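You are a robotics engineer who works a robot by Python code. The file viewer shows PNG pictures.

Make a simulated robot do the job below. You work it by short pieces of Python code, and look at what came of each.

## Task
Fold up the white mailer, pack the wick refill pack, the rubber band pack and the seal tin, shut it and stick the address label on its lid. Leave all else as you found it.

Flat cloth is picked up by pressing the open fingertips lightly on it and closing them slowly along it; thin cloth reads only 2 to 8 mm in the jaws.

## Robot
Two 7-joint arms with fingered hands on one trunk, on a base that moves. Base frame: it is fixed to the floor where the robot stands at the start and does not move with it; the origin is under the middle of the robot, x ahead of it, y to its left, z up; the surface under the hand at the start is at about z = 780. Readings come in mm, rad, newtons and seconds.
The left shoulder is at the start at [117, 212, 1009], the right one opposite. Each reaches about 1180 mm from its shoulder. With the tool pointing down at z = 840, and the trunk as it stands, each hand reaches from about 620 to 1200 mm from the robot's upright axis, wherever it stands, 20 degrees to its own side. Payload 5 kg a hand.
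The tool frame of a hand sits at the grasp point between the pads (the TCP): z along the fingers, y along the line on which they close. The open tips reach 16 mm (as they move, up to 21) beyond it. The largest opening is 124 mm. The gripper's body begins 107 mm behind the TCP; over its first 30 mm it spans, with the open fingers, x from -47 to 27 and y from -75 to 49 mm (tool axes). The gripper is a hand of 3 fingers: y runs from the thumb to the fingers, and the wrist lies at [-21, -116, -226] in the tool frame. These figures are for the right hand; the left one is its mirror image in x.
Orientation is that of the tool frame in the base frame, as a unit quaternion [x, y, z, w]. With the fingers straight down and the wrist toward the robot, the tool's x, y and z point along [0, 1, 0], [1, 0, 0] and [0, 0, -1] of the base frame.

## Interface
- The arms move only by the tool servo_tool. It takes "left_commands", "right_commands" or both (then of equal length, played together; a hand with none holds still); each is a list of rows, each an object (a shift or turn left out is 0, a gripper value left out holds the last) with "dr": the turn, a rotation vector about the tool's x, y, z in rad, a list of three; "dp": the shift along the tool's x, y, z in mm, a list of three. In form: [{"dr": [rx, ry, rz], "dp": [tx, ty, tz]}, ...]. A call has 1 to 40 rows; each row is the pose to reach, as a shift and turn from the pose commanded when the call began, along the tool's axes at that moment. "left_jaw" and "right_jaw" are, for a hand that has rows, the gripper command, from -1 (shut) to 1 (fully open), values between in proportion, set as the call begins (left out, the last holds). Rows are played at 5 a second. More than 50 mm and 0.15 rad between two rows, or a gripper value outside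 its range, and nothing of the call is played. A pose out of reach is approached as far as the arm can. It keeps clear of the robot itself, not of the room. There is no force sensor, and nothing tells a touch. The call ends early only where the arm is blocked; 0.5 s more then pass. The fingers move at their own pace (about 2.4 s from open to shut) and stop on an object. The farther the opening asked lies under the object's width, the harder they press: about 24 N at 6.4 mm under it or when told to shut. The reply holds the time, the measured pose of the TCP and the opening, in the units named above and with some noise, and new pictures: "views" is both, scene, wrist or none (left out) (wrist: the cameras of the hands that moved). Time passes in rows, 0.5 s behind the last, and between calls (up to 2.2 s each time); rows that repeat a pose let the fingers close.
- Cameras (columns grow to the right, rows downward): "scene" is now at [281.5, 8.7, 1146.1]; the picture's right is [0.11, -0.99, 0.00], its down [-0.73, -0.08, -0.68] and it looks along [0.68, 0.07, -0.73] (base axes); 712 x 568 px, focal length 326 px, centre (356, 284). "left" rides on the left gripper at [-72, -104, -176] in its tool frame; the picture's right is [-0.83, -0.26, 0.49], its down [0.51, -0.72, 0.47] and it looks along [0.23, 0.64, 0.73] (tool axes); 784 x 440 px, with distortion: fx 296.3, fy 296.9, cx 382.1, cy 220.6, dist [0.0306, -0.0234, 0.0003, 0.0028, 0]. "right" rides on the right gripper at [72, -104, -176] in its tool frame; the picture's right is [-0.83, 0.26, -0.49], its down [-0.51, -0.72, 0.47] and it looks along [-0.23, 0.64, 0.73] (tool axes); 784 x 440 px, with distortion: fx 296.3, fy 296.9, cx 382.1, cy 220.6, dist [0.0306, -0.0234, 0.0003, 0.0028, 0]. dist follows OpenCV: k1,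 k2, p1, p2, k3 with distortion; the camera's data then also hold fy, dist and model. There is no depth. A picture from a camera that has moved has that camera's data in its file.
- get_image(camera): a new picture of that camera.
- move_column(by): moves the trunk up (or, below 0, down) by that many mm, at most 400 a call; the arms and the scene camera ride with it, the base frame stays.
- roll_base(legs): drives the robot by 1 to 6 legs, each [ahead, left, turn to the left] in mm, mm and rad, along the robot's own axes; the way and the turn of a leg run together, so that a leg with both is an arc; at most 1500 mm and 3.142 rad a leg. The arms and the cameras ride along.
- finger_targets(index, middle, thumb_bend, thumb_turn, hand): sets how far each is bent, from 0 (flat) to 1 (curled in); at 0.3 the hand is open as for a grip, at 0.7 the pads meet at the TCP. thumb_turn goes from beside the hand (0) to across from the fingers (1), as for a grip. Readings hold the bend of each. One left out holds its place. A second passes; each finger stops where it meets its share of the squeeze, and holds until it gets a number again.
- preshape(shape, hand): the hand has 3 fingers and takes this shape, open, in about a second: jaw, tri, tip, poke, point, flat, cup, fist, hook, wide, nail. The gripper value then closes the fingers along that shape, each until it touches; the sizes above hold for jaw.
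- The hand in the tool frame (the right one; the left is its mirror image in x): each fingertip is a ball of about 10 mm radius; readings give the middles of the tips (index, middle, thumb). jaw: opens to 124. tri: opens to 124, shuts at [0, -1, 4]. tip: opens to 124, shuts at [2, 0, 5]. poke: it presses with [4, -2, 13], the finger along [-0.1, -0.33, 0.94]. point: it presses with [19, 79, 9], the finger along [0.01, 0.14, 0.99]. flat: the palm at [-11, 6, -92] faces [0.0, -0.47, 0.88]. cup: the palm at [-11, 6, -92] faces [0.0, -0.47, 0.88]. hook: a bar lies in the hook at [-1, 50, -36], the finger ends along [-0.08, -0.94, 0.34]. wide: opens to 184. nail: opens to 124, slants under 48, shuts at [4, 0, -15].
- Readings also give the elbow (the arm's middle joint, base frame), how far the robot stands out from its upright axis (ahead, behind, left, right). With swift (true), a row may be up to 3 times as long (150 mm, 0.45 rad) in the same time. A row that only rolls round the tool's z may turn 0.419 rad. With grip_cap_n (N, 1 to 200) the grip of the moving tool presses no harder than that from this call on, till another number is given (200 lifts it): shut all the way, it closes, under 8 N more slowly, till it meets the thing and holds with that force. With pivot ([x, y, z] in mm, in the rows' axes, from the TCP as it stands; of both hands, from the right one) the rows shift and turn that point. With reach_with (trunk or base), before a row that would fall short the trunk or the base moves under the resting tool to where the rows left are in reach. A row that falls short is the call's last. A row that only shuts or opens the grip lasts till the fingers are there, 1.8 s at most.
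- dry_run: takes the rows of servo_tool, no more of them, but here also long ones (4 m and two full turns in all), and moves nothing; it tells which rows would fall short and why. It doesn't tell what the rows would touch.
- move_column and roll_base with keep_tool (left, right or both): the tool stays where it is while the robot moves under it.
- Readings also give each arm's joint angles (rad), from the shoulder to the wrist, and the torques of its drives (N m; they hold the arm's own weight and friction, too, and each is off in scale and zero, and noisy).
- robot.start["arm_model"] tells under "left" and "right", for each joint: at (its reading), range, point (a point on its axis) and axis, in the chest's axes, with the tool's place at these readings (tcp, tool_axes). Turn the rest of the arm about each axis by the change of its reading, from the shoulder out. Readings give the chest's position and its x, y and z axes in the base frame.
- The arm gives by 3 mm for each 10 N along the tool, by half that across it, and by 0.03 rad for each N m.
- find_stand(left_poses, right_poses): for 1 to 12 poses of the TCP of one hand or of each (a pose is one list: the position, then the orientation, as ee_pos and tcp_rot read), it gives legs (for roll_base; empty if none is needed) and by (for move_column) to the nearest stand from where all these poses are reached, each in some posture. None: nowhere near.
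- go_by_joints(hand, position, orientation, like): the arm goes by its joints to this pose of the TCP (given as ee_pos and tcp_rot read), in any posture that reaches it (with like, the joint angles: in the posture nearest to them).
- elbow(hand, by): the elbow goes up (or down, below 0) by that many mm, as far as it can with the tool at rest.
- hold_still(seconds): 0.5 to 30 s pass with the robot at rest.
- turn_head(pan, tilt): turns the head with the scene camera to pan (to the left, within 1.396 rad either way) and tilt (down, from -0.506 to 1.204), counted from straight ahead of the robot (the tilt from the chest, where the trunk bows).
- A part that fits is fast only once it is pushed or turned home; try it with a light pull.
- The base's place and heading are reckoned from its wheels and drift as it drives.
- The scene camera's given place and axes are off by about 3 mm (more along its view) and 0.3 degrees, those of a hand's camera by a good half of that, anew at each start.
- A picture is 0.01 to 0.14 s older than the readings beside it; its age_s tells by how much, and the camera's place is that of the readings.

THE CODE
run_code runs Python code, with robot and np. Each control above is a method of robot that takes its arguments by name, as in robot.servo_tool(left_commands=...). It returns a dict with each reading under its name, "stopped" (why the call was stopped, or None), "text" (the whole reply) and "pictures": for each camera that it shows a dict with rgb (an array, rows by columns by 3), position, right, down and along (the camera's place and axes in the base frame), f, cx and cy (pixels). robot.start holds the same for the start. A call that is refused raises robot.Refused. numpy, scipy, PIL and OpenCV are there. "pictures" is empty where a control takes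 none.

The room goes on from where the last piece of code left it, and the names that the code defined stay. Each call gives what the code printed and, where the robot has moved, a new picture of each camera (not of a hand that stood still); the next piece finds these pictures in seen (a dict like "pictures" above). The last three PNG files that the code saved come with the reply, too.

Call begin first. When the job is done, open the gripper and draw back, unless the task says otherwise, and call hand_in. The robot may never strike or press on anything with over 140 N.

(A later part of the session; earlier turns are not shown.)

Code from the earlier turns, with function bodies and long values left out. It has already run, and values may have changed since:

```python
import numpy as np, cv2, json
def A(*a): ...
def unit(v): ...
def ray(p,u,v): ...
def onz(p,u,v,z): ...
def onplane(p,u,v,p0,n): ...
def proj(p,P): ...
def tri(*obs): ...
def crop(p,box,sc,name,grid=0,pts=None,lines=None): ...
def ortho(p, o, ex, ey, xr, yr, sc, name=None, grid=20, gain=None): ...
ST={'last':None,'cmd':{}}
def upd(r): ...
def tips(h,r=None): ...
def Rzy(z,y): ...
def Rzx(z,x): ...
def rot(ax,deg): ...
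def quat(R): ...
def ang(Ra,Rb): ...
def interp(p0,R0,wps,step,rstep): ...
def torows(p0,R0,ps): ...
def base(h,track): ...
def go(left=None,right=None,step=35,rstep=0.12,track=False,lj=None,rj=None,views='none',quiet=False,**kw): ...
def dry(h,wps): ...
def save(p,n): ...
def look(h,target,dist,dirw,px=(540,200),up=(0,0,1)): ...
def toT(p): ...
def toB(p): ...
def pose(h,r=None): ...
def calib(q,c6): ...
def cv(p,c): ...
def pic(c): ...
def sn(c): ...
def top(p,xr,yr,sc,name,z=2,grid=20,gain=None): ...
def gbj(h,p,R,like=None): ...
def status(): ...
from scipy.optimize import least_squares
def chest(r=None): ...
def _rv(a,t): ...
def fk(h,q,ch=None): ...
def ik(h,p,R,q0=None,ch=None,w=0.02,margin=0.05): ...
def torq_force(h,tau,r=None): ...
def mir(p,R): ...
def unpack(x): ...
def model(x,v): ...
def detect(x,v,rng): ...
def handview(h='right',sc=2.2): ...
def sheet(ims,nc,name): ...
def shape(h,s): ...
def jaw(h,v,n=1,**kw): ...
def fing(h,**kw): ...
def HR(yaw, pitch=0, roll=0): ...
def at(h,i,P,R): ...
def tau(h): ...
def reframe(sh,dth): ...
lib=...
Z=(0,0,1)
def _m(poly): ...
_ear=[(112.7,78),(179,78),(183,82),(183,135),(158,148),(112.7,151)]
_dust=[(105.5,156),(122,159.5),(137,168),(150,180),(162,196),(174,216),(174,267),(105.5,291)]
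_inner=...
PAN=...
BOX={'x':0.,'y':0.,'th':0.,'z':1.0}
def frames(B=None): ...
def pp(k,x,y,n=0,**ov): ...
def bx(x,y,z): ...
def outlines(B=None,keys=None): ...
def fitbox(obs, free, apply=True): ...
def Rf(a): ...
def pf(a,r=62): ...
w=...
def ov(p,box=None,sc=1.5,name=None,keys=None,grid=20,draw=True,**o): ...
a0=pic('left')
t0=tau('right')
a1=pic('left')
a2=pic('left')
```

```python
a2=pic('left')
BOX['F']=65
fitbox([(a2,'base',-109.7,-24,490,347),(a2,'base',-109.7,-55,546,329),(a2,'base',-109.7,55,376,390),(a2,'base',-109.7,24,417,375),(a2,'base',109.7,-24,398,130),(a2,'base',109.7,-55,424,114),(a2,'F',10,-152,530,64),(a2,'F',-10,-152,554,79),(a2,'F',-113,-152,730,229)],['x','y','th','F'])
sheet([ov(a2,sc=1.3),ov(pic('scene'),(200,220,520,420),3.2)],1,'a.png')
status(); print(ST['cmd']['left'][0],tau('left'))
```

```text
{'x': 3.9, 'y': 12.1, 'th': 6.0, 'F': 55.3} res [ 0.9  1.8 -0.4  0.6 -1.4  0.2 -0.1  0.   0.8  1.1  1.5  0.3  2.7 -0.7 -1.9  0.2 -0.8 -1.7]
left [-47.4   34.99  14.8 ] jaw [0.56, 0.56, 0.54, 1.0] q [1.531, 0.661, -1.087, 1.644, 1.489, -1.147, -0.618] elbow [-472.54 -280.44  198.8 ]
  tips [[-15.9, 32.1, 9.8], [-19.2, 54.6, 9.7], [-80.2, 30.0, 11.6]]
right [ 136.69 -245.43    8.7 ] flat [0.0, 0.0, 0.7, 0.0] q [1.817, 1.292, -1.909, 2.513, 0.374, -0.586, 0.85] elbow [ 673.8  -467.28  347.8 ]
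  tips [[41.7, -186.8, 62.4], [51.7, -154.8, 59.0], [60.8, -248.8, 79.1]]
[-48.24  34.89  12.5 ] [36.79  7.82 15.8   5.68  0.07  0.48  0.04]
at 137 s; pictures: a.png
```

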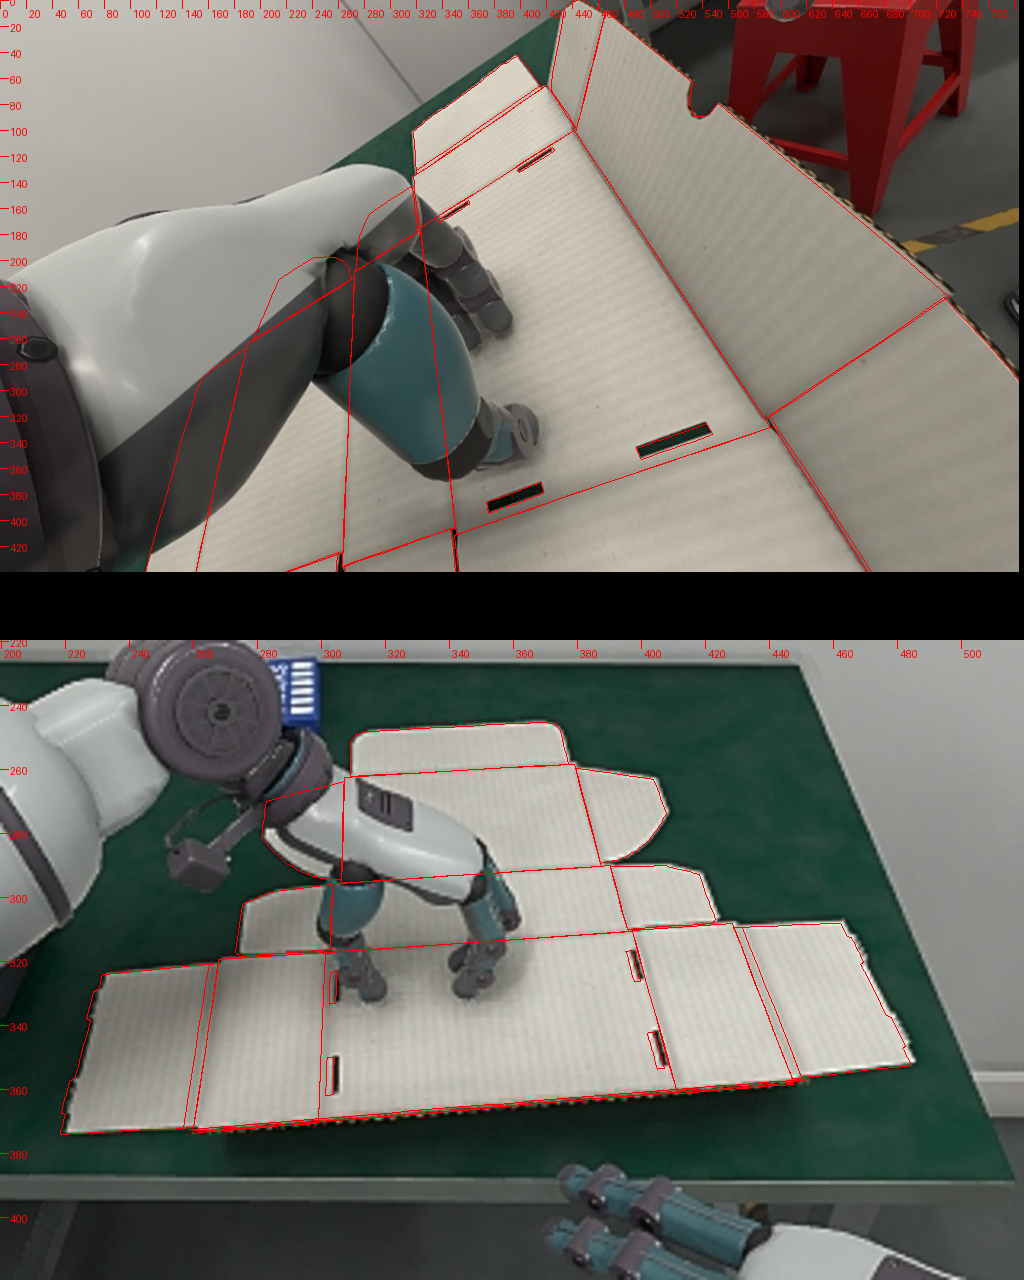

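```python
def cmdp(h): return ST['cmd'].get(h,pose(h))
def rel(h,d,R=None,step=20,**kw):
    p,R0=cmdp(h); return go(**{h:[(p+A(d),R0 if R is None else R)]},step=step,track=True,**kw)
def settle(h,p,R,n=2):
    # correct the drift between my idea of the command and the measured pose (free air only)
    for i in range(n):
        pm,Rm=pose(h)
        if np.linalg.norm(pm-p)<0.9 and ang(Rm,R)<0.006: break
        go(**{h:[(p,R)]},quiet=True,step=10)
    ST['cmd'][h]=(A(p),R)
rel('left',(0,0,25))
jaw('left',0.5,5); print(ST['last']['left_fingertips'])
RL=HR(-82+BOX['th'],0)
p=bx(-8,12,40); go(left=[(p,RL)]); settle('left',p,RL)
go(left=[(bx(-8,12,20),RL,10),(bx(-8,12,11),RL,3)],track=True)
print(tips('left'),tau('left'))
# drag back square
go(left=[(A(-8,12,11),HR(-82))],track=True,step=3,rstep=0.02)
a2=pic('left')
sheet([ov(a2,sc=1.3,x=0,y=0,th=0),ov(pic('scene'),(200,220,520,420),3.2,x=0,y=0,th=0)],1,'a.png')
```

```text
left at [-48.69  33.08  37.7 ] err [-0.45 -1.8   0.2 ] aerr 0.008 w 43.4 t 137.6
[[-7.5, 56.3, 5.2], [16.4, 56.4, 4.7], [-0.2, -57.6, 3.8]]
left at [-4.98 25.81 38.2 ] err [ 0.33  2.61 -1.8 ] aerr 0.003 w 93.5 t 140.5
left at [-3.38 23.11 16.3 ] err [ 1.93 -0.09  5.3 ] aerr 0.006 w 93.3 t 142.8
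[[ 53.1   29.41  11.43]
 [ 47.77  52.1   12.75]
 [-59.21   9.04  12.16]] [37.17  4.28 16.32  5.84  0.3   0.48  0.37]
left at [-5.01 12.79 15.8 ] err [2.99 0.79 4.8 ] aerr 0.015 w 93.8 t 144.5
at 144 s; pictures: scene, left, a.png
```

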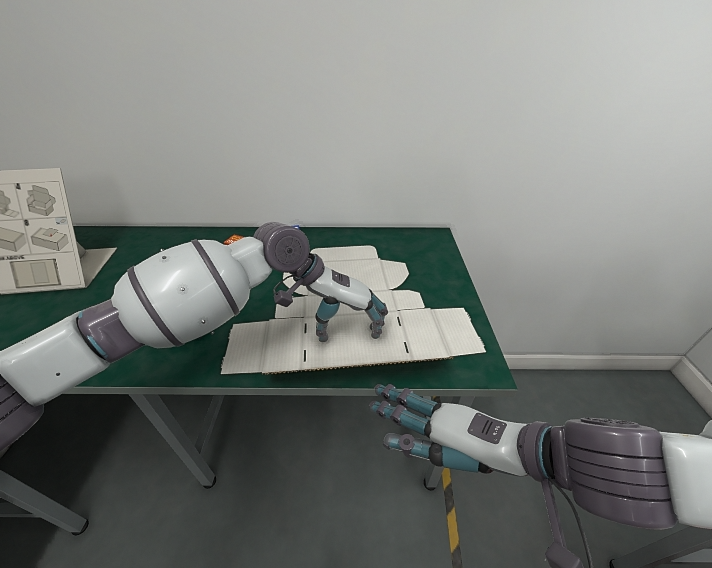

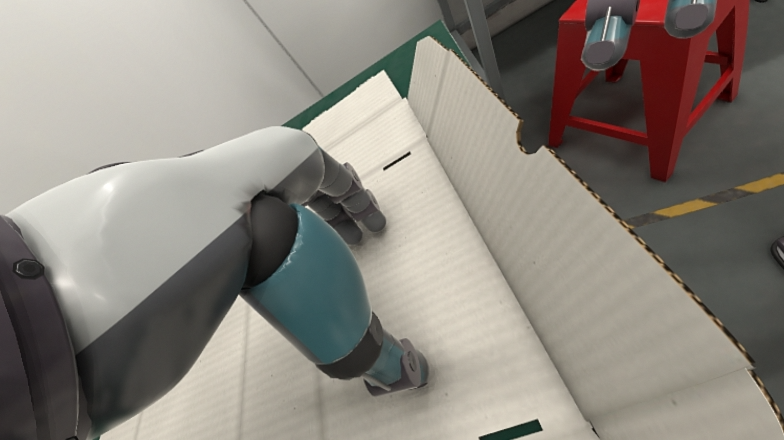

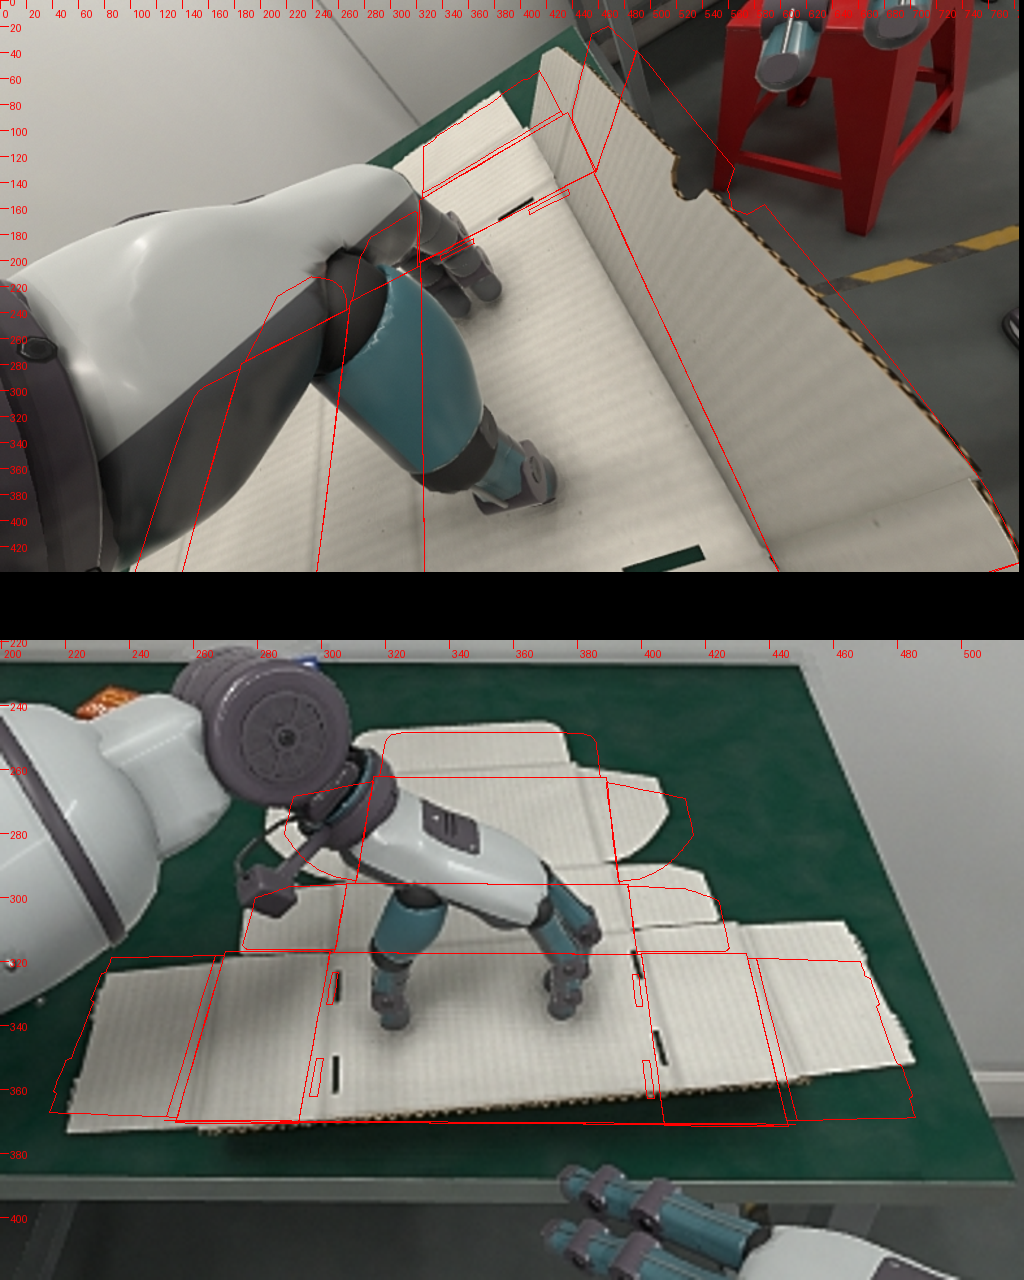

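```python
def BR(yaw,pitch=0,roll=0): return HR(yaw+BOX['th'],pitch,roll)
rel('left',(0,0,20)); p=bx(-8,15,30); RL=BR(-84,-1); go(left=[(p,RL)]); settle('left',p,RL)
go(left=[(bx(-8,15,18),RL,10),(bx(-8,15,7),RL,3)],track=True); print(tips('left'),tau('left'))
def Rf(a): return BR(42,np.interp(a,[50,90,140],[15,10,-5]))
def pf(a,r=58): return at('right',1,pp('F',10,-75-r,-11.5,F=a),Rf(a))
p,R=at('right',1,bx(20,-150,45),Rf(55)); go(right=[(p,R)],step=15)
go(right=[pf(55)],step=10); settle('right',*pf(55))
r=go(right=[pf(a) for a in(65,75,90,100,110,122)],step=8,track=True)
a0=pic('left'); t0=tau('right'); print(tips('right'),pp('F',10,-133,-11.5,F=122))
r=go(right=[pf(a) for a in(110,90,70)],step=10,track=True)
a1=pic('left'); print(t0,tau('right'))
sheet([ov(a0,sc=1.3,F=122),ov(a1,sc=1.3,F=90)],1,'a.png')
```

```text
left at [-6.78 11.02 32.  ] err [ 1.22 -0.98  1.  ] aerr 0.008 w 92.9 t 145.2
left at [-4.79 26.96 28.4 ] err [ 0.84  0.78 -1.6 ] aerr 0.005 w 93.4 t 145.9
left at [-3.73 27.27 14.5 ] err [1.9  1.09 7.5 ] aerr 0.022 w 92.3 t 148.1
[[ 52.9   31.79   9.45]
 [ 46.83  53.39  10.29]
 [-59.99  15.01  10.5 ]] [31.98  7.58 10.28  4.32 -0.37 -0.68  0.08]
right at [ 117.62 -225.43  -10.7 ] err [-1.57  1.79 -0.03] aerr 0.005 w 0.3 t 149.9
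right at [ 107.62 -197.34  -12.  ] err [ 1.75 -1.21  1.76] aerr 0.005 w 0.3 t 151.2
right at [ 104.75 -140.43   31.9 ] err [-2.3  -0.97  0.64] aerr 0.017 w 0.3 t 155.8
[[   5.67  -73.61   64.31]
 [  16.45  -41.79   60.03]
 [  19.76 -133.56   90.66]] [ 19.49 -40.58  56.28]
right at [ 105.29 -185.15   -1.9 ] err [-1.22  0.71 -0.27] aerr 0.006 w 0.3 t 158.0
[26.88  2.1  15.15  3.39 -0.51  0.95  0.56] [20.9   7.29 11.59  9.08 -0.46  1.23  0.43]
at 158 s; pictures: scene, right, left, a.png
```

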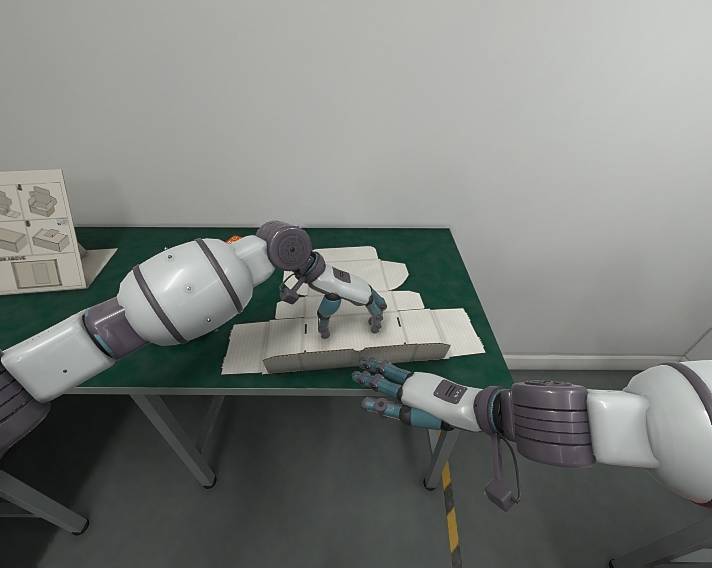

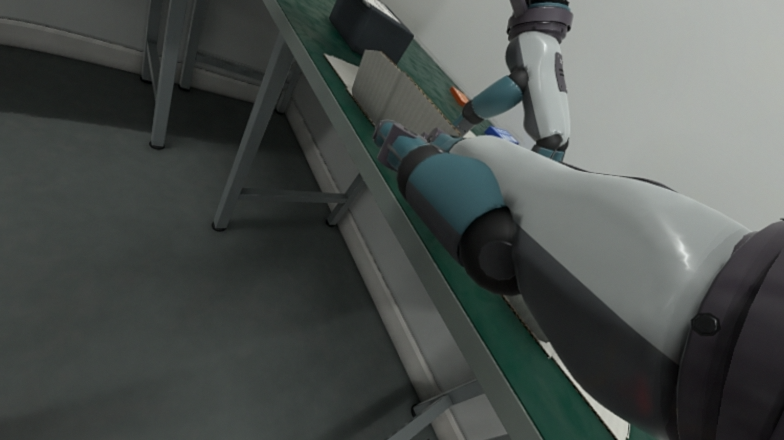

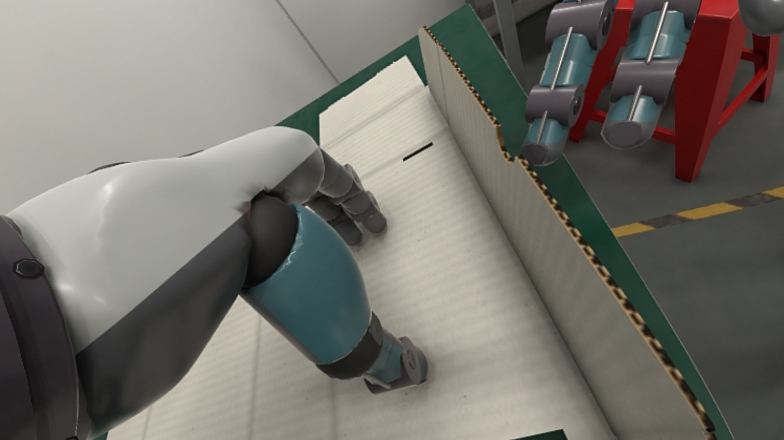

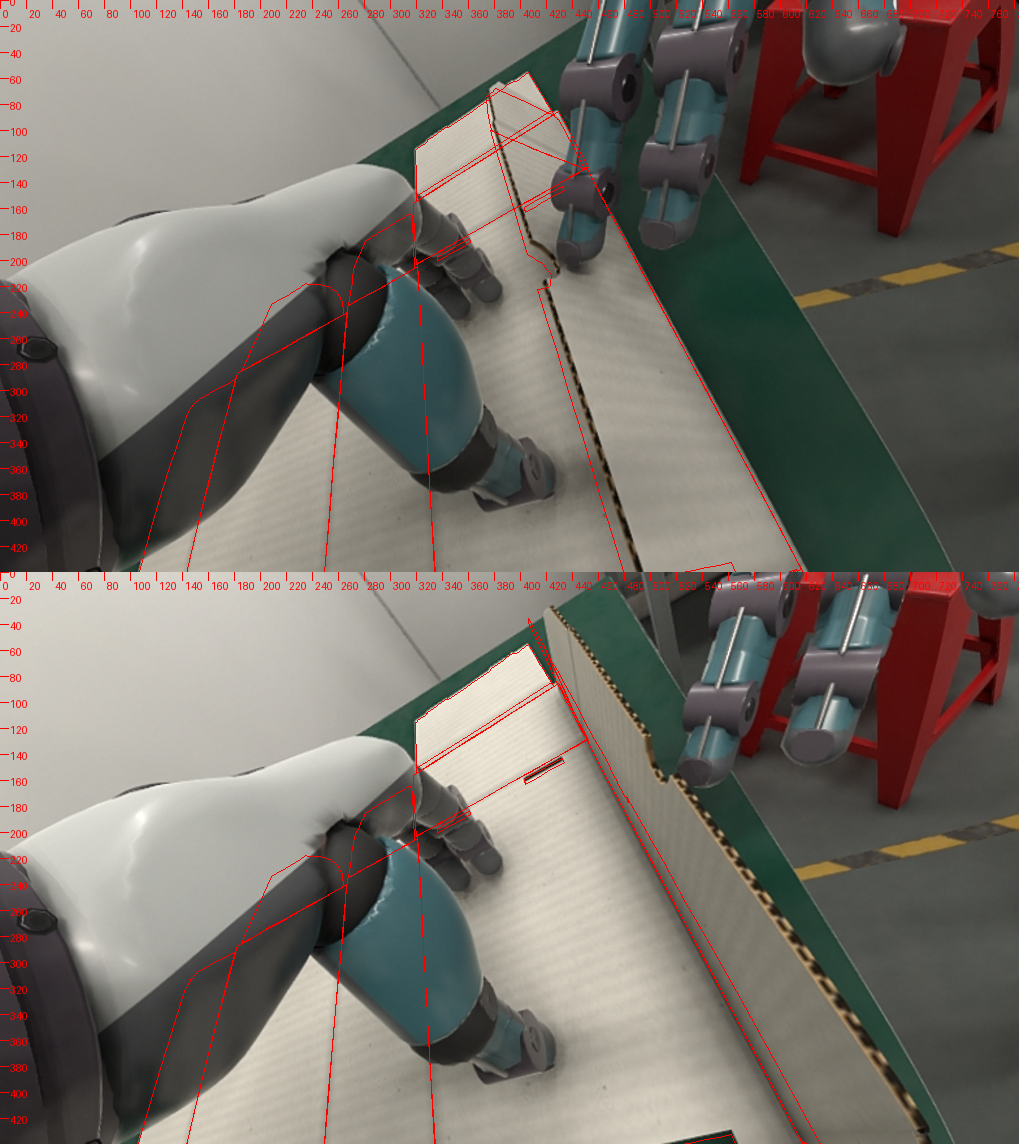

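```python
BOX['F']=76
fitbox([(a1,'F',10,-152,498,126),(a1,'F',-10,-152,518,158)],['F'])
fitbox([(a0,'F',10,-152,408,184),(a0,'F',-10,-152,419,217)],['F'],False)
r=go(right=[pf(a) for a in(90,110,122,132,143)],step=8,track=True)
upd(robot.hold_still(seconds=2))
a0=pic('left'); t0=tau('right'); print(tips('right'),pp('F',10,-133,-11.5,F=143))
r=go(right=[pf(a) for a in(130,110,90,72)],step=10,track=True)
a1=pic('left'); print(t0,tau('right'))
sheet([ov(a0,sc=1.3,F=140),ov(a1,sc=1.3,F=90)],1,'a.png')
```

```text
{'F': 77.8} res [ 1.4  4.7 -0.1 -0.9]
{'F': 117.7} res [ 2.7  4.3  0.5 -1.4]
right at [ 105.2  -124.67   33.2 ] err [-1.4  -2.06  0.74] aerr 0.017 w 0.3 t 160.8
[[   3.62  -56.64   54.35]
 [  14.81  -25.36   48.02]
 [  16.28 -114.55   85.54]] [ 17.57 -22.26  45.09]
right at [ 105.15 -183.16    0.7 ] err [-1.16  0.92 -0.02] aerr 0.010 w 0.3 t 165.0
[27.91  0.71 14.04  0.68 -0.4   0.54  0.59] [21.4   6.14 11.01  7.38 -0.21  1.28  0.33]
at 165 s; pictures: scene, a.png
```

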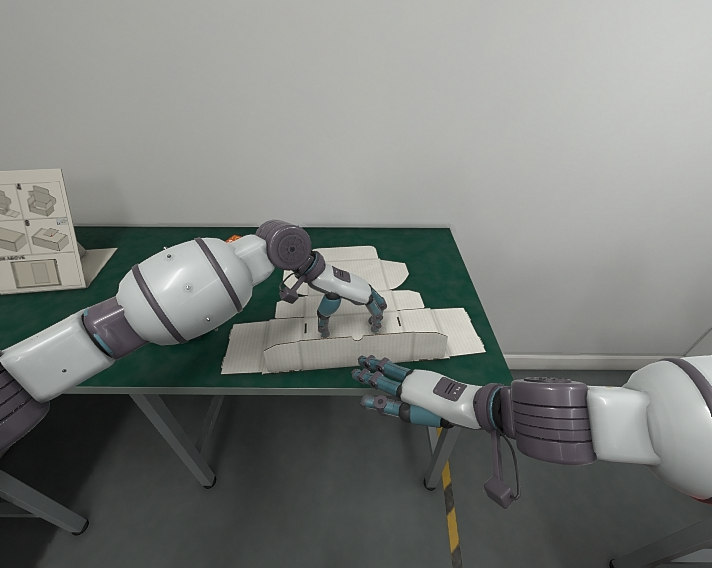

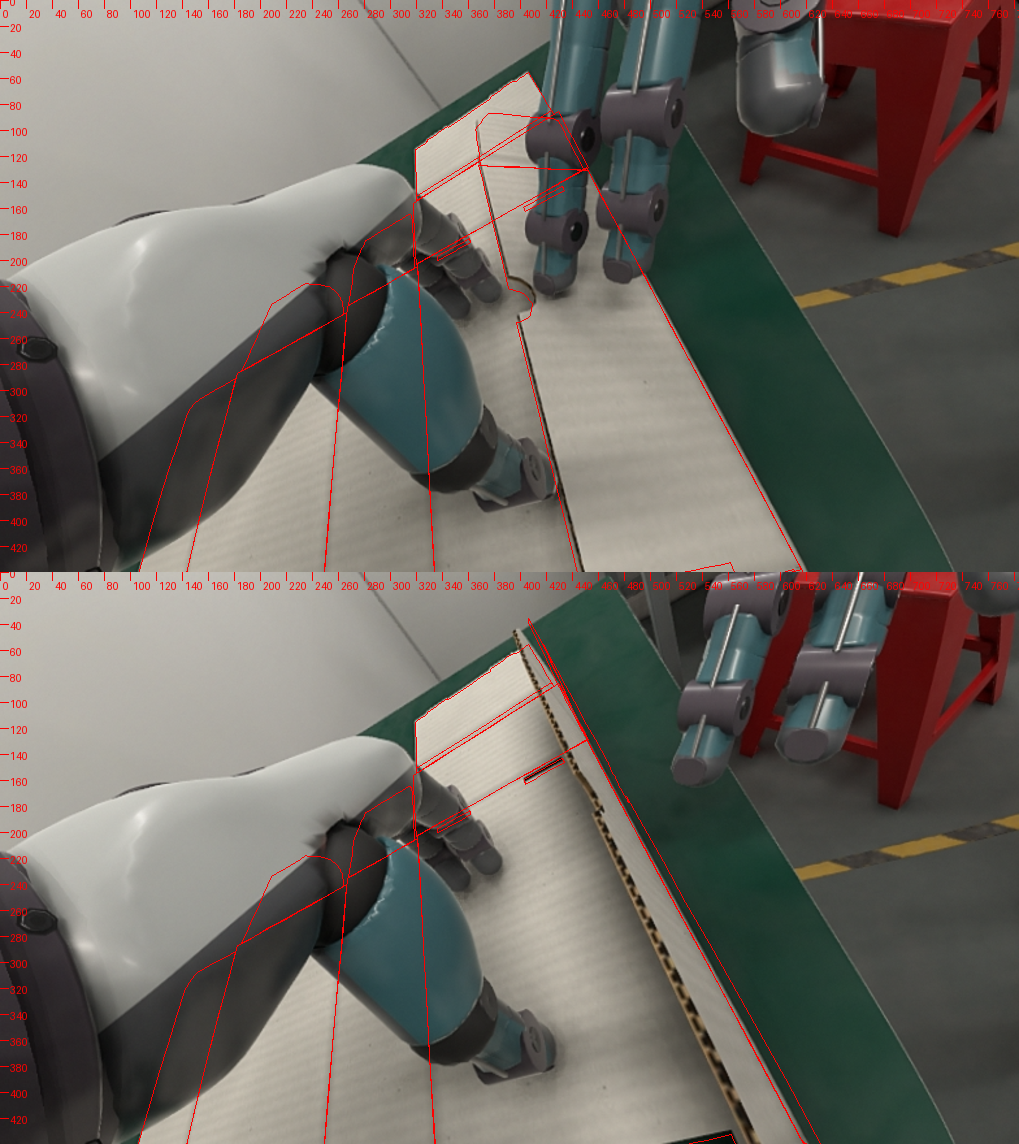

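```python
BOX['F']=97
r=go(right=[((180,-200,60),BR(42,10)),((220,-100,200),BR(42,5))],step=30)
shape('right','hook'); upd(robot.hold_still(seconds=1)); print(ST['last']['right_fingertips'],ST['last']['right_bend'])
Rh=BR(0,0)
w=[((230,150,200),BR(20)),at('right',1,bx(60,400,70),Rh)]
print(dry('right',w))
r=go(right=w,step=35)
status()
```

```text
right at [ 221.9  -100.04  199.1 ] err [ 1.9  -0.04 -0.9 ] aerr 0.009 w 0.3 t 167.5
[[11.5, 42.7, -20.1], [-16.1, 47.0, -12.3], [62.0, 59.3, -50.9]] [0.59, 0.52, 0.75, 0.13]
every row is in reach
right fingertips at the last pose, as now bent (base frame): [[955.0, -332.0, 856.0], [953.0, -359.0, 849.0], [986.0, -288.0, 887.0]]
right at [ 12.64 369.63  54.  ] err [ 1.97  1.88 -3.7 ] aerr 0.004 w 39.9 t 174.0
left [-4.95 27.65 15.2 ] jaw [0.4, 0.41, 0.4, 0.99] q [1.532, 0.611, -1.127, 1.658, 1.415, -1.108, -0.501] elbow [-454.41 -267.8   203.  ]
  tips [[50.1, 31.2, 10.2], [46.4, 54.7, 11.6], [-61.1, 16.2, 10.0]]
right [ 12.64 369.63  54.  ] hook [0.59, 0.52, 0.75, 0.13] q [2.012, 0.045, -1.801, 0.508, 1.436, -0.791, 0.499] elbow [ 206.14 -144.31  357.9 ]
  tips [[-3.3, 411.0, 73.9], [23.7, 418.1, 66.1], [-55.3, 422.3, 104.5]]
at 174 s; pictures: scene, right
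```

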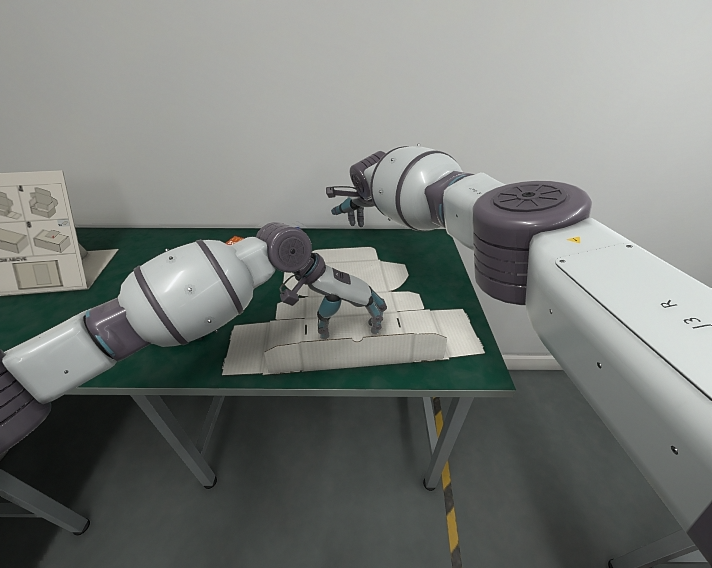

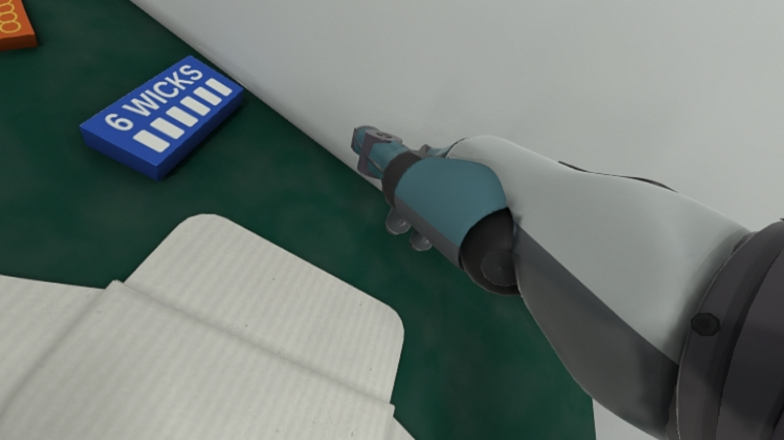

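```python
p,R=at('right',1,bx(50,392,30),Rh); go(right=[(p,R)],step=15); settle('right',p,R)
for z in (22,18,16,14,12,10,8):
    r=go(right=[at('right',1,bx(50,392,z),Rh)],track=True,quiet=True)
    print(z,tips('right')[1],r['right_fingertips'][1],tau('right'))
a0=pic('right'); ov(a0,(300,130,500,280),5,'a.png',grid=10)
```

```text
right at [  2.1  357.63  17.7 ] err [ 0.55 -1.12  0.  ] aerr 0.004 w 39.9 t 175.7
22 [ 11.34 407.59  20.33] [-16.1, 47.0, -12.3] [49.38  0.23  6.39 -1.89 -0.11  1.24  0.35]
18 [ 11.47 406.45  17.73] [-16.1, 47.0, -12.3] [49.67  0.21  6.57 -2.29 -0.02  1.21  0.37]
16 [ 10.9  408.7   16.13] [-16.1, 47.0, -12.3] [49.44 -1.09  7.83 -1.97  0.15  1.35  0.32]
14 [ 12.   405.91  14.03] [-16.1, 47.0, -12.3] [48.3  -0.98  7.46 -2.37  0.06  1.32  0.3 ]
12 [ 11.66 407.07  11.43] [-16.1, 47.0, -12.3] [49.39 -0.53  7.28 -2.    0.02  1.45  0.37]
10 [ 11.88 407.59  10.63] [-16.1, 47.0, -12.3] [49.03  0.24  7.47 -2.12  0.13  1.47  0.39]
8 [ 11.9  407.27   7.63] [-16.1, 47.0, -12.3] [49.19 -1.06  6.46 -1.88 -0.1   1.34  0.46]
at 181 s; pictures: scene, right, a.png
```

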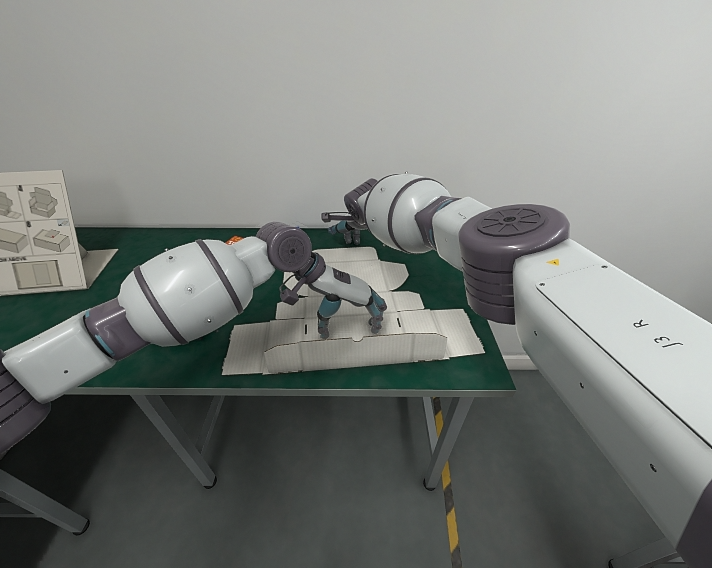

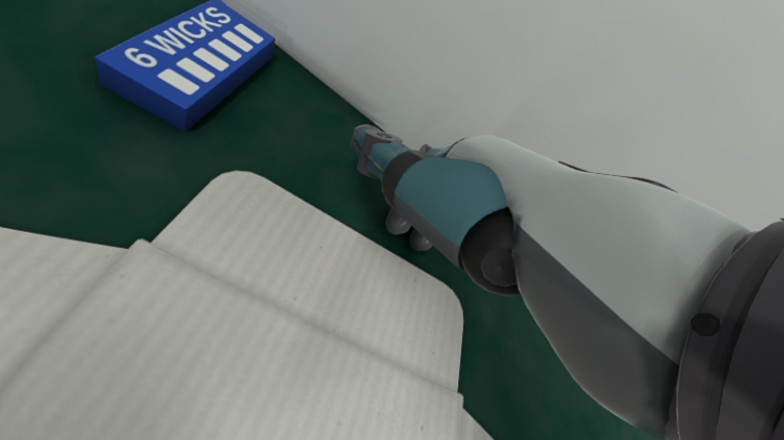

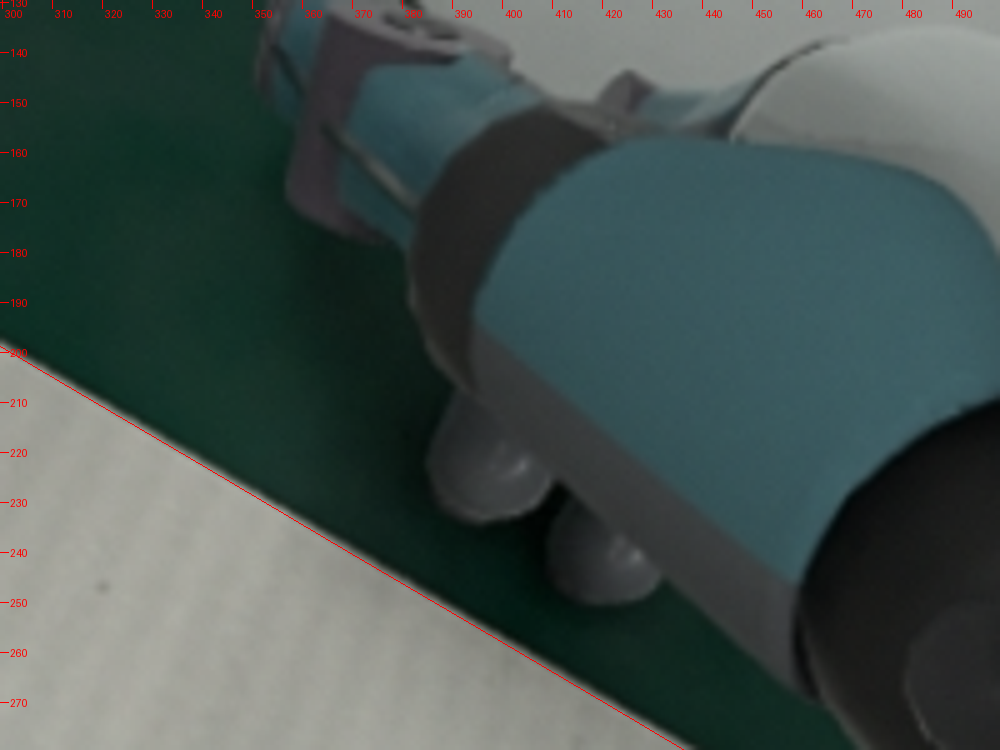

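```python
for z in (6,4,2,0,-2):
    r=go(right=[at('right',1,bx(50,392,z),Rh)],track=True,quiet=True)
    print(z,tips('right')[1],r['right_fingertips'][1],tau('right'))
    if tau('right')[5]<0.9: break
a0=pic('right'); ov(a0,(300,130,500,280),5,'a.png',grid=10)
status()
```

```text
6 [ 10.41 406.7    7.22] [-15.1, 45.8, -12.8] [49.27 -0.46  5.52 -2.47  0.02  1.29  0.34]
4 [ 10.21 405.92   5.26] [-14.9, 44.7, -12.6] [47.12  1.01  6.38 -2.57  0.1   1.    0.39]
2 [  9.7  408.27   6.  ] [-13.5, 45.6, -12.6] [44.44  1.49  4.49 -2.11 -0.02  0.88  0.35]
left [-4.97 27.43 15.2 ] jaw [0.4, 0.4, 0.4, 0.99] q [1.534, 0.611, -1.126, 1.658, 1.414, -1.108, -0.499] elbow [-450.95 -270.85  201.9 ]
  tips [[50.1, 31.1, 10.1], [46.3, 54.6, 11.5], [-61.1, 15.8, 10.1]]
right [  0.93 361.69  -7.2 ] hook [0.59, 0.54, 0.75, 0.13] q [1.948, 0.012, -1.852, 0.473, 1.415, -0.709, 0.548] elbow [ 191.02 -152.85  327.  ]
  tips [[-14.9, 402.7, 13.4], [9.7, 408.3, 6.0], [-66.9, 413.8, 44.2]]
at 183 s; pictures: scene, a.png
```

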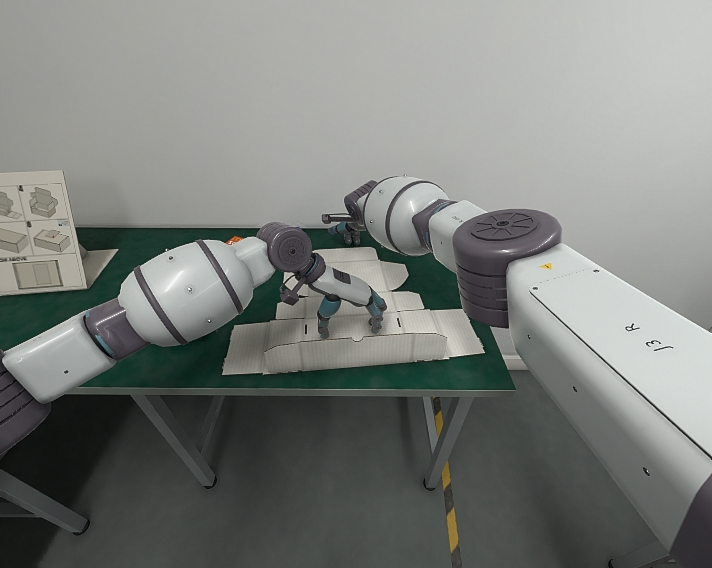

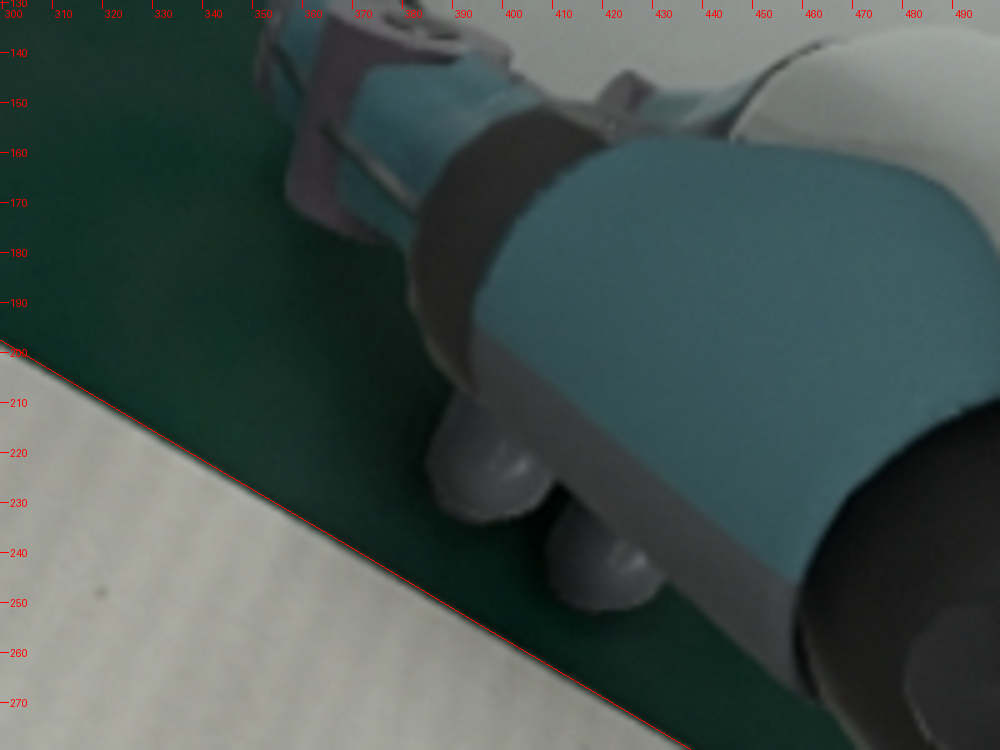

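```python
ims=[]
p0,R0=cmdp('right'); dy=rot(Z,BOX['th'])@A(0,-1,0)
for d in (8,13,18,24):
    r=go(right=[(p0+dy*d+A(0,0,1),R0)],track=True,quiet=True,step=3)
    print(d,tips('right')[1],r['right_fingertips'][1],tau('right'))
    ims.append(ov(pic('right'),(280,150,500,330),3,grid=0))
sheet(ims,2,'a.png')
```

```text
8 [ 11.17 406.88   8.48] [-14.0, 50.1, -12.2] [41.55  0.63  4.87 -0.5   0.76 -0.11  0.23]
13 [ 10.34 395.05   6.5 ] [-13.9, 45.5, -11.5] [42.42 -0.46  7.07 -1.26  0.61  0.07  0.31]
18 [ 11.17 391.86   6.11] [-14.0, 46.3, -12.8] [42.03 -0.58  7.18 -1.67  0.48 -0.01  0.32]
24 [ 11.18 389.34   7.87] [-14.7, 49.5, -12.7] [39.17  0.73  5.76 -0.74  1.01 -0.93  0.23]
at 187 s; pictures: scene, right, a.png
```

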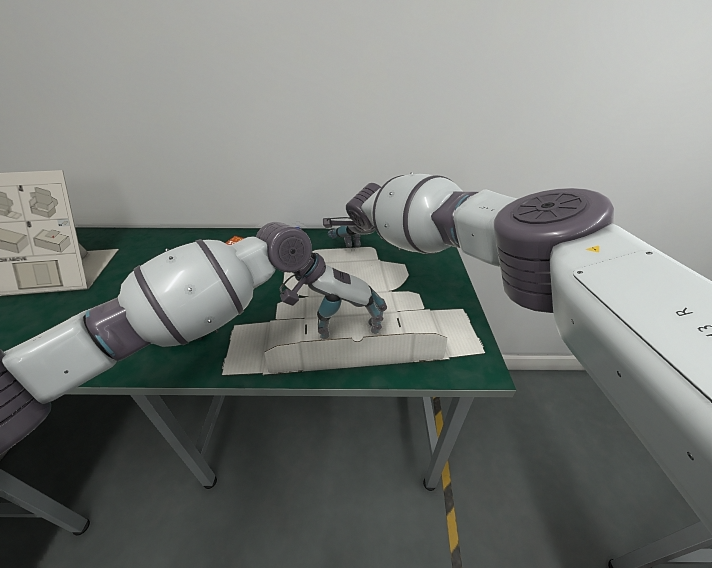

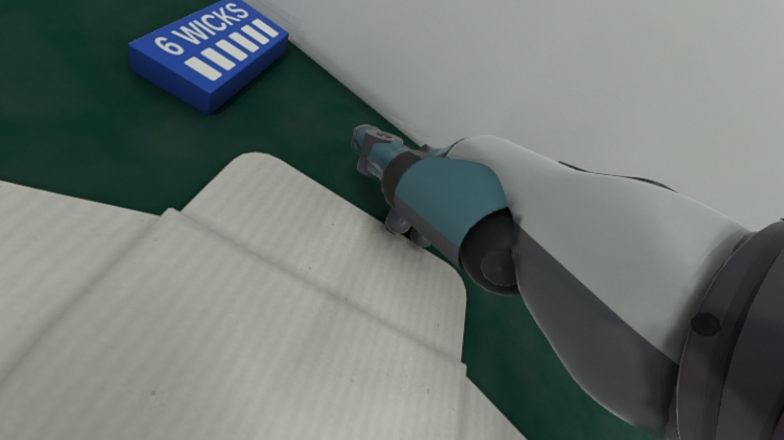

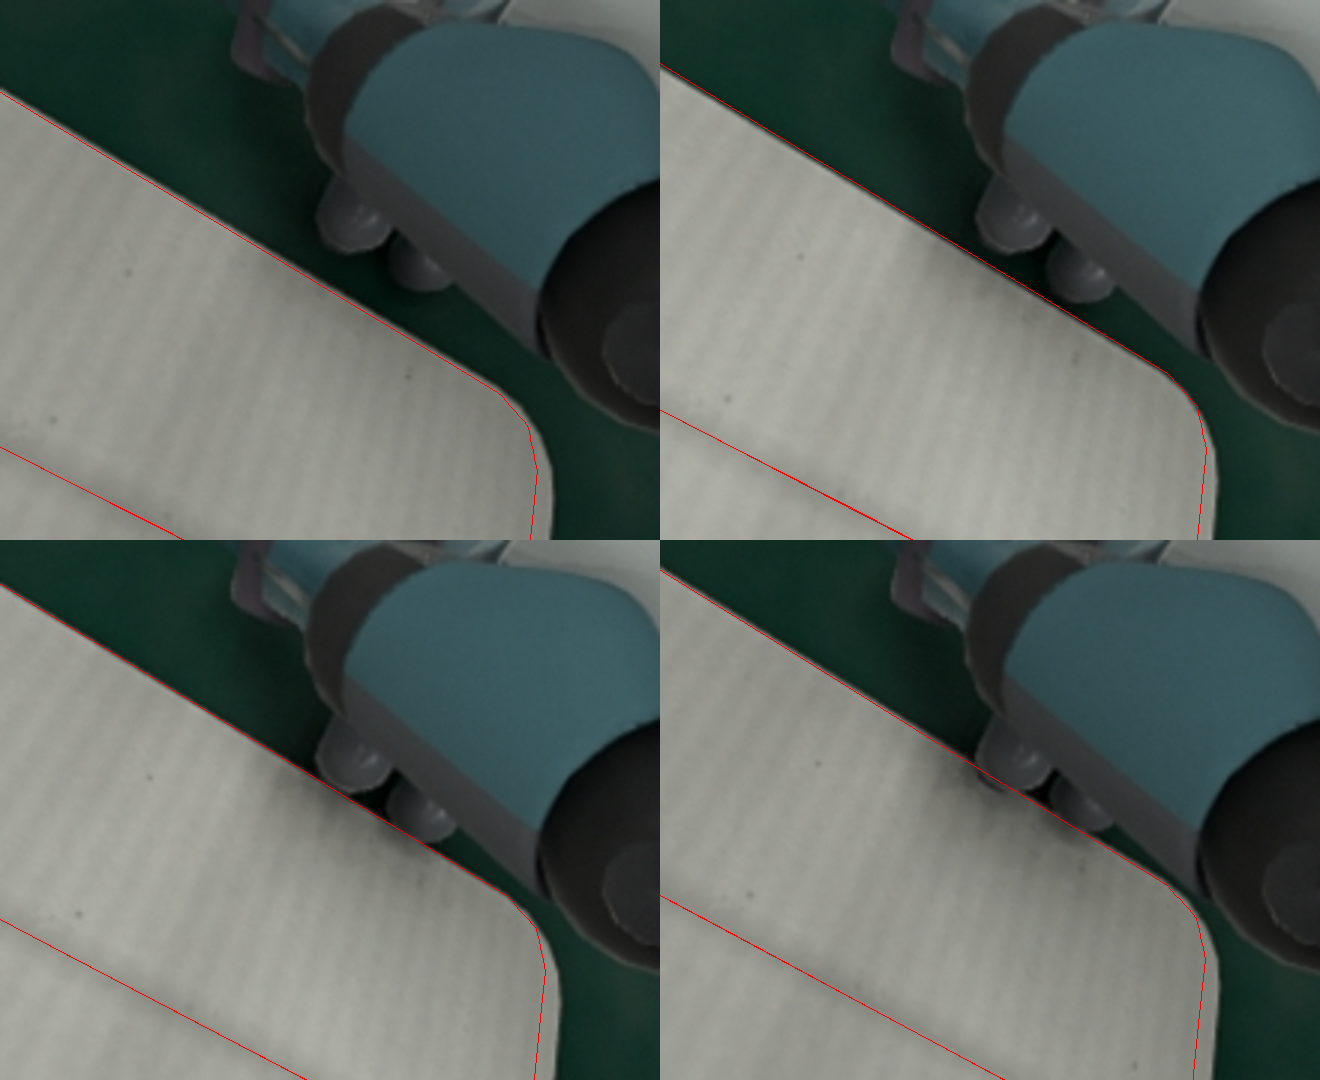

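```python
ims=[]
for d,z in ((26,4),(27,8),(28,16),(30,28)):
    r=go(right=[(p0+dy*d+A(0,0,z),R0)],track=True,quiet=True,step=3)
    print(d,tips('right')[1],r['right_fingertips'][1],tau('right'))
    ims.append(ov(pic('right'),(280,150,500,330),3,grid=0))
sheet(ims,2,'a.png')
```

```text
26 [ 10.76 389.62   6.84] [-14.8, 50.3, -10.6] [39.64 -0.78  7.18  0.84  1.37 -1.33  0.23]
27 [ 13.54 385.57   7.49] [-14.3, 47.0, -11.1] [43.51 -0.88  8.95  0.18  1.08 -0.57  0.26]
28 [ 15.04 366.77  20.95] [-14.9, 34.2, -16.0] [48.37  0.04  9.8  -2.46 -0.12  1.12  0.37]
30 [ 12.19 378.13  29.5 ] [-14.1, 45.9, -12.3] [47.89  0.16 10.54 -1.98 -0.07  1.09  0.36]
at 191 s; pictures: scene, right, a.png
```

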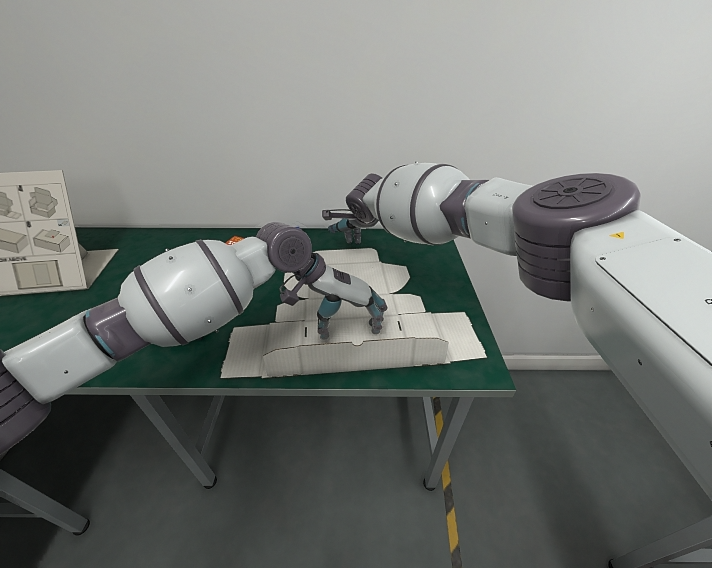

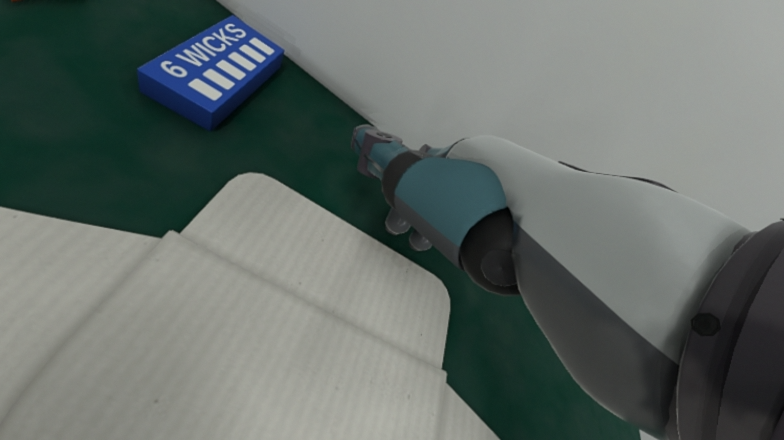

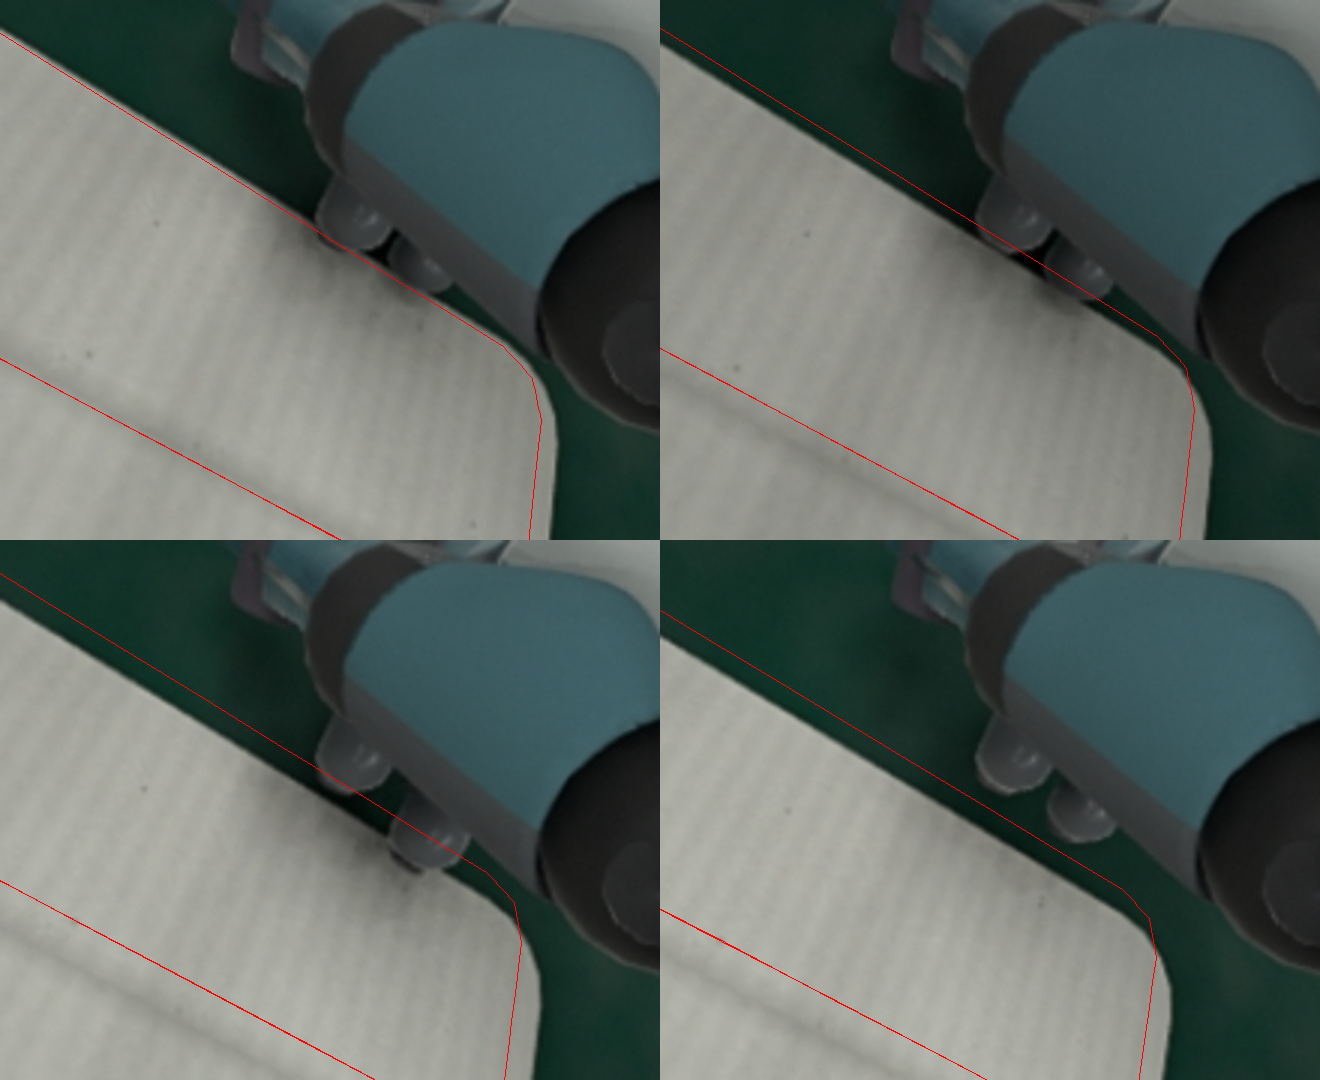

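```python
rel('right',(30,-30,110),step=30)
r=go(right=[((330,150,170),BR(45,10))],step=35)
shape('right','flat')
rel('left',(0,0,15),step=10); rel('left',(0,0,110),step=30)
upd(robot.hold_still(seconds=0.6))
a0=pic('left'); a1=pic('scene')
BOX['y']=3
sheet([ov(a0,sc=1.4),ov(a1,(200,220,520,420),3.4)],1,'a.png')
```

```text
right at [ 32.85 300.1  126.8 ] err [-2.79 -1.23 -0.6 ] aerr 0.007 w 39.9 t 192.2
right at [329.99 148.42 171.4 ] err [-0.01 -1.58  1.4 ] aerr 0.005 w 39.9 t 194.7
left at [-6.27 27.45 23.  ] err [-0.65  1.27  1.  ] aerr 0.007 w 93.6 t 196.5
left at [ -5.    25.59 131.6 ] err [ 0.63 -0.59 -0.4 ] aerr 0.007 w 93.6 t 197.8
at 198 s; pictures: scene, right, left, a.png
```

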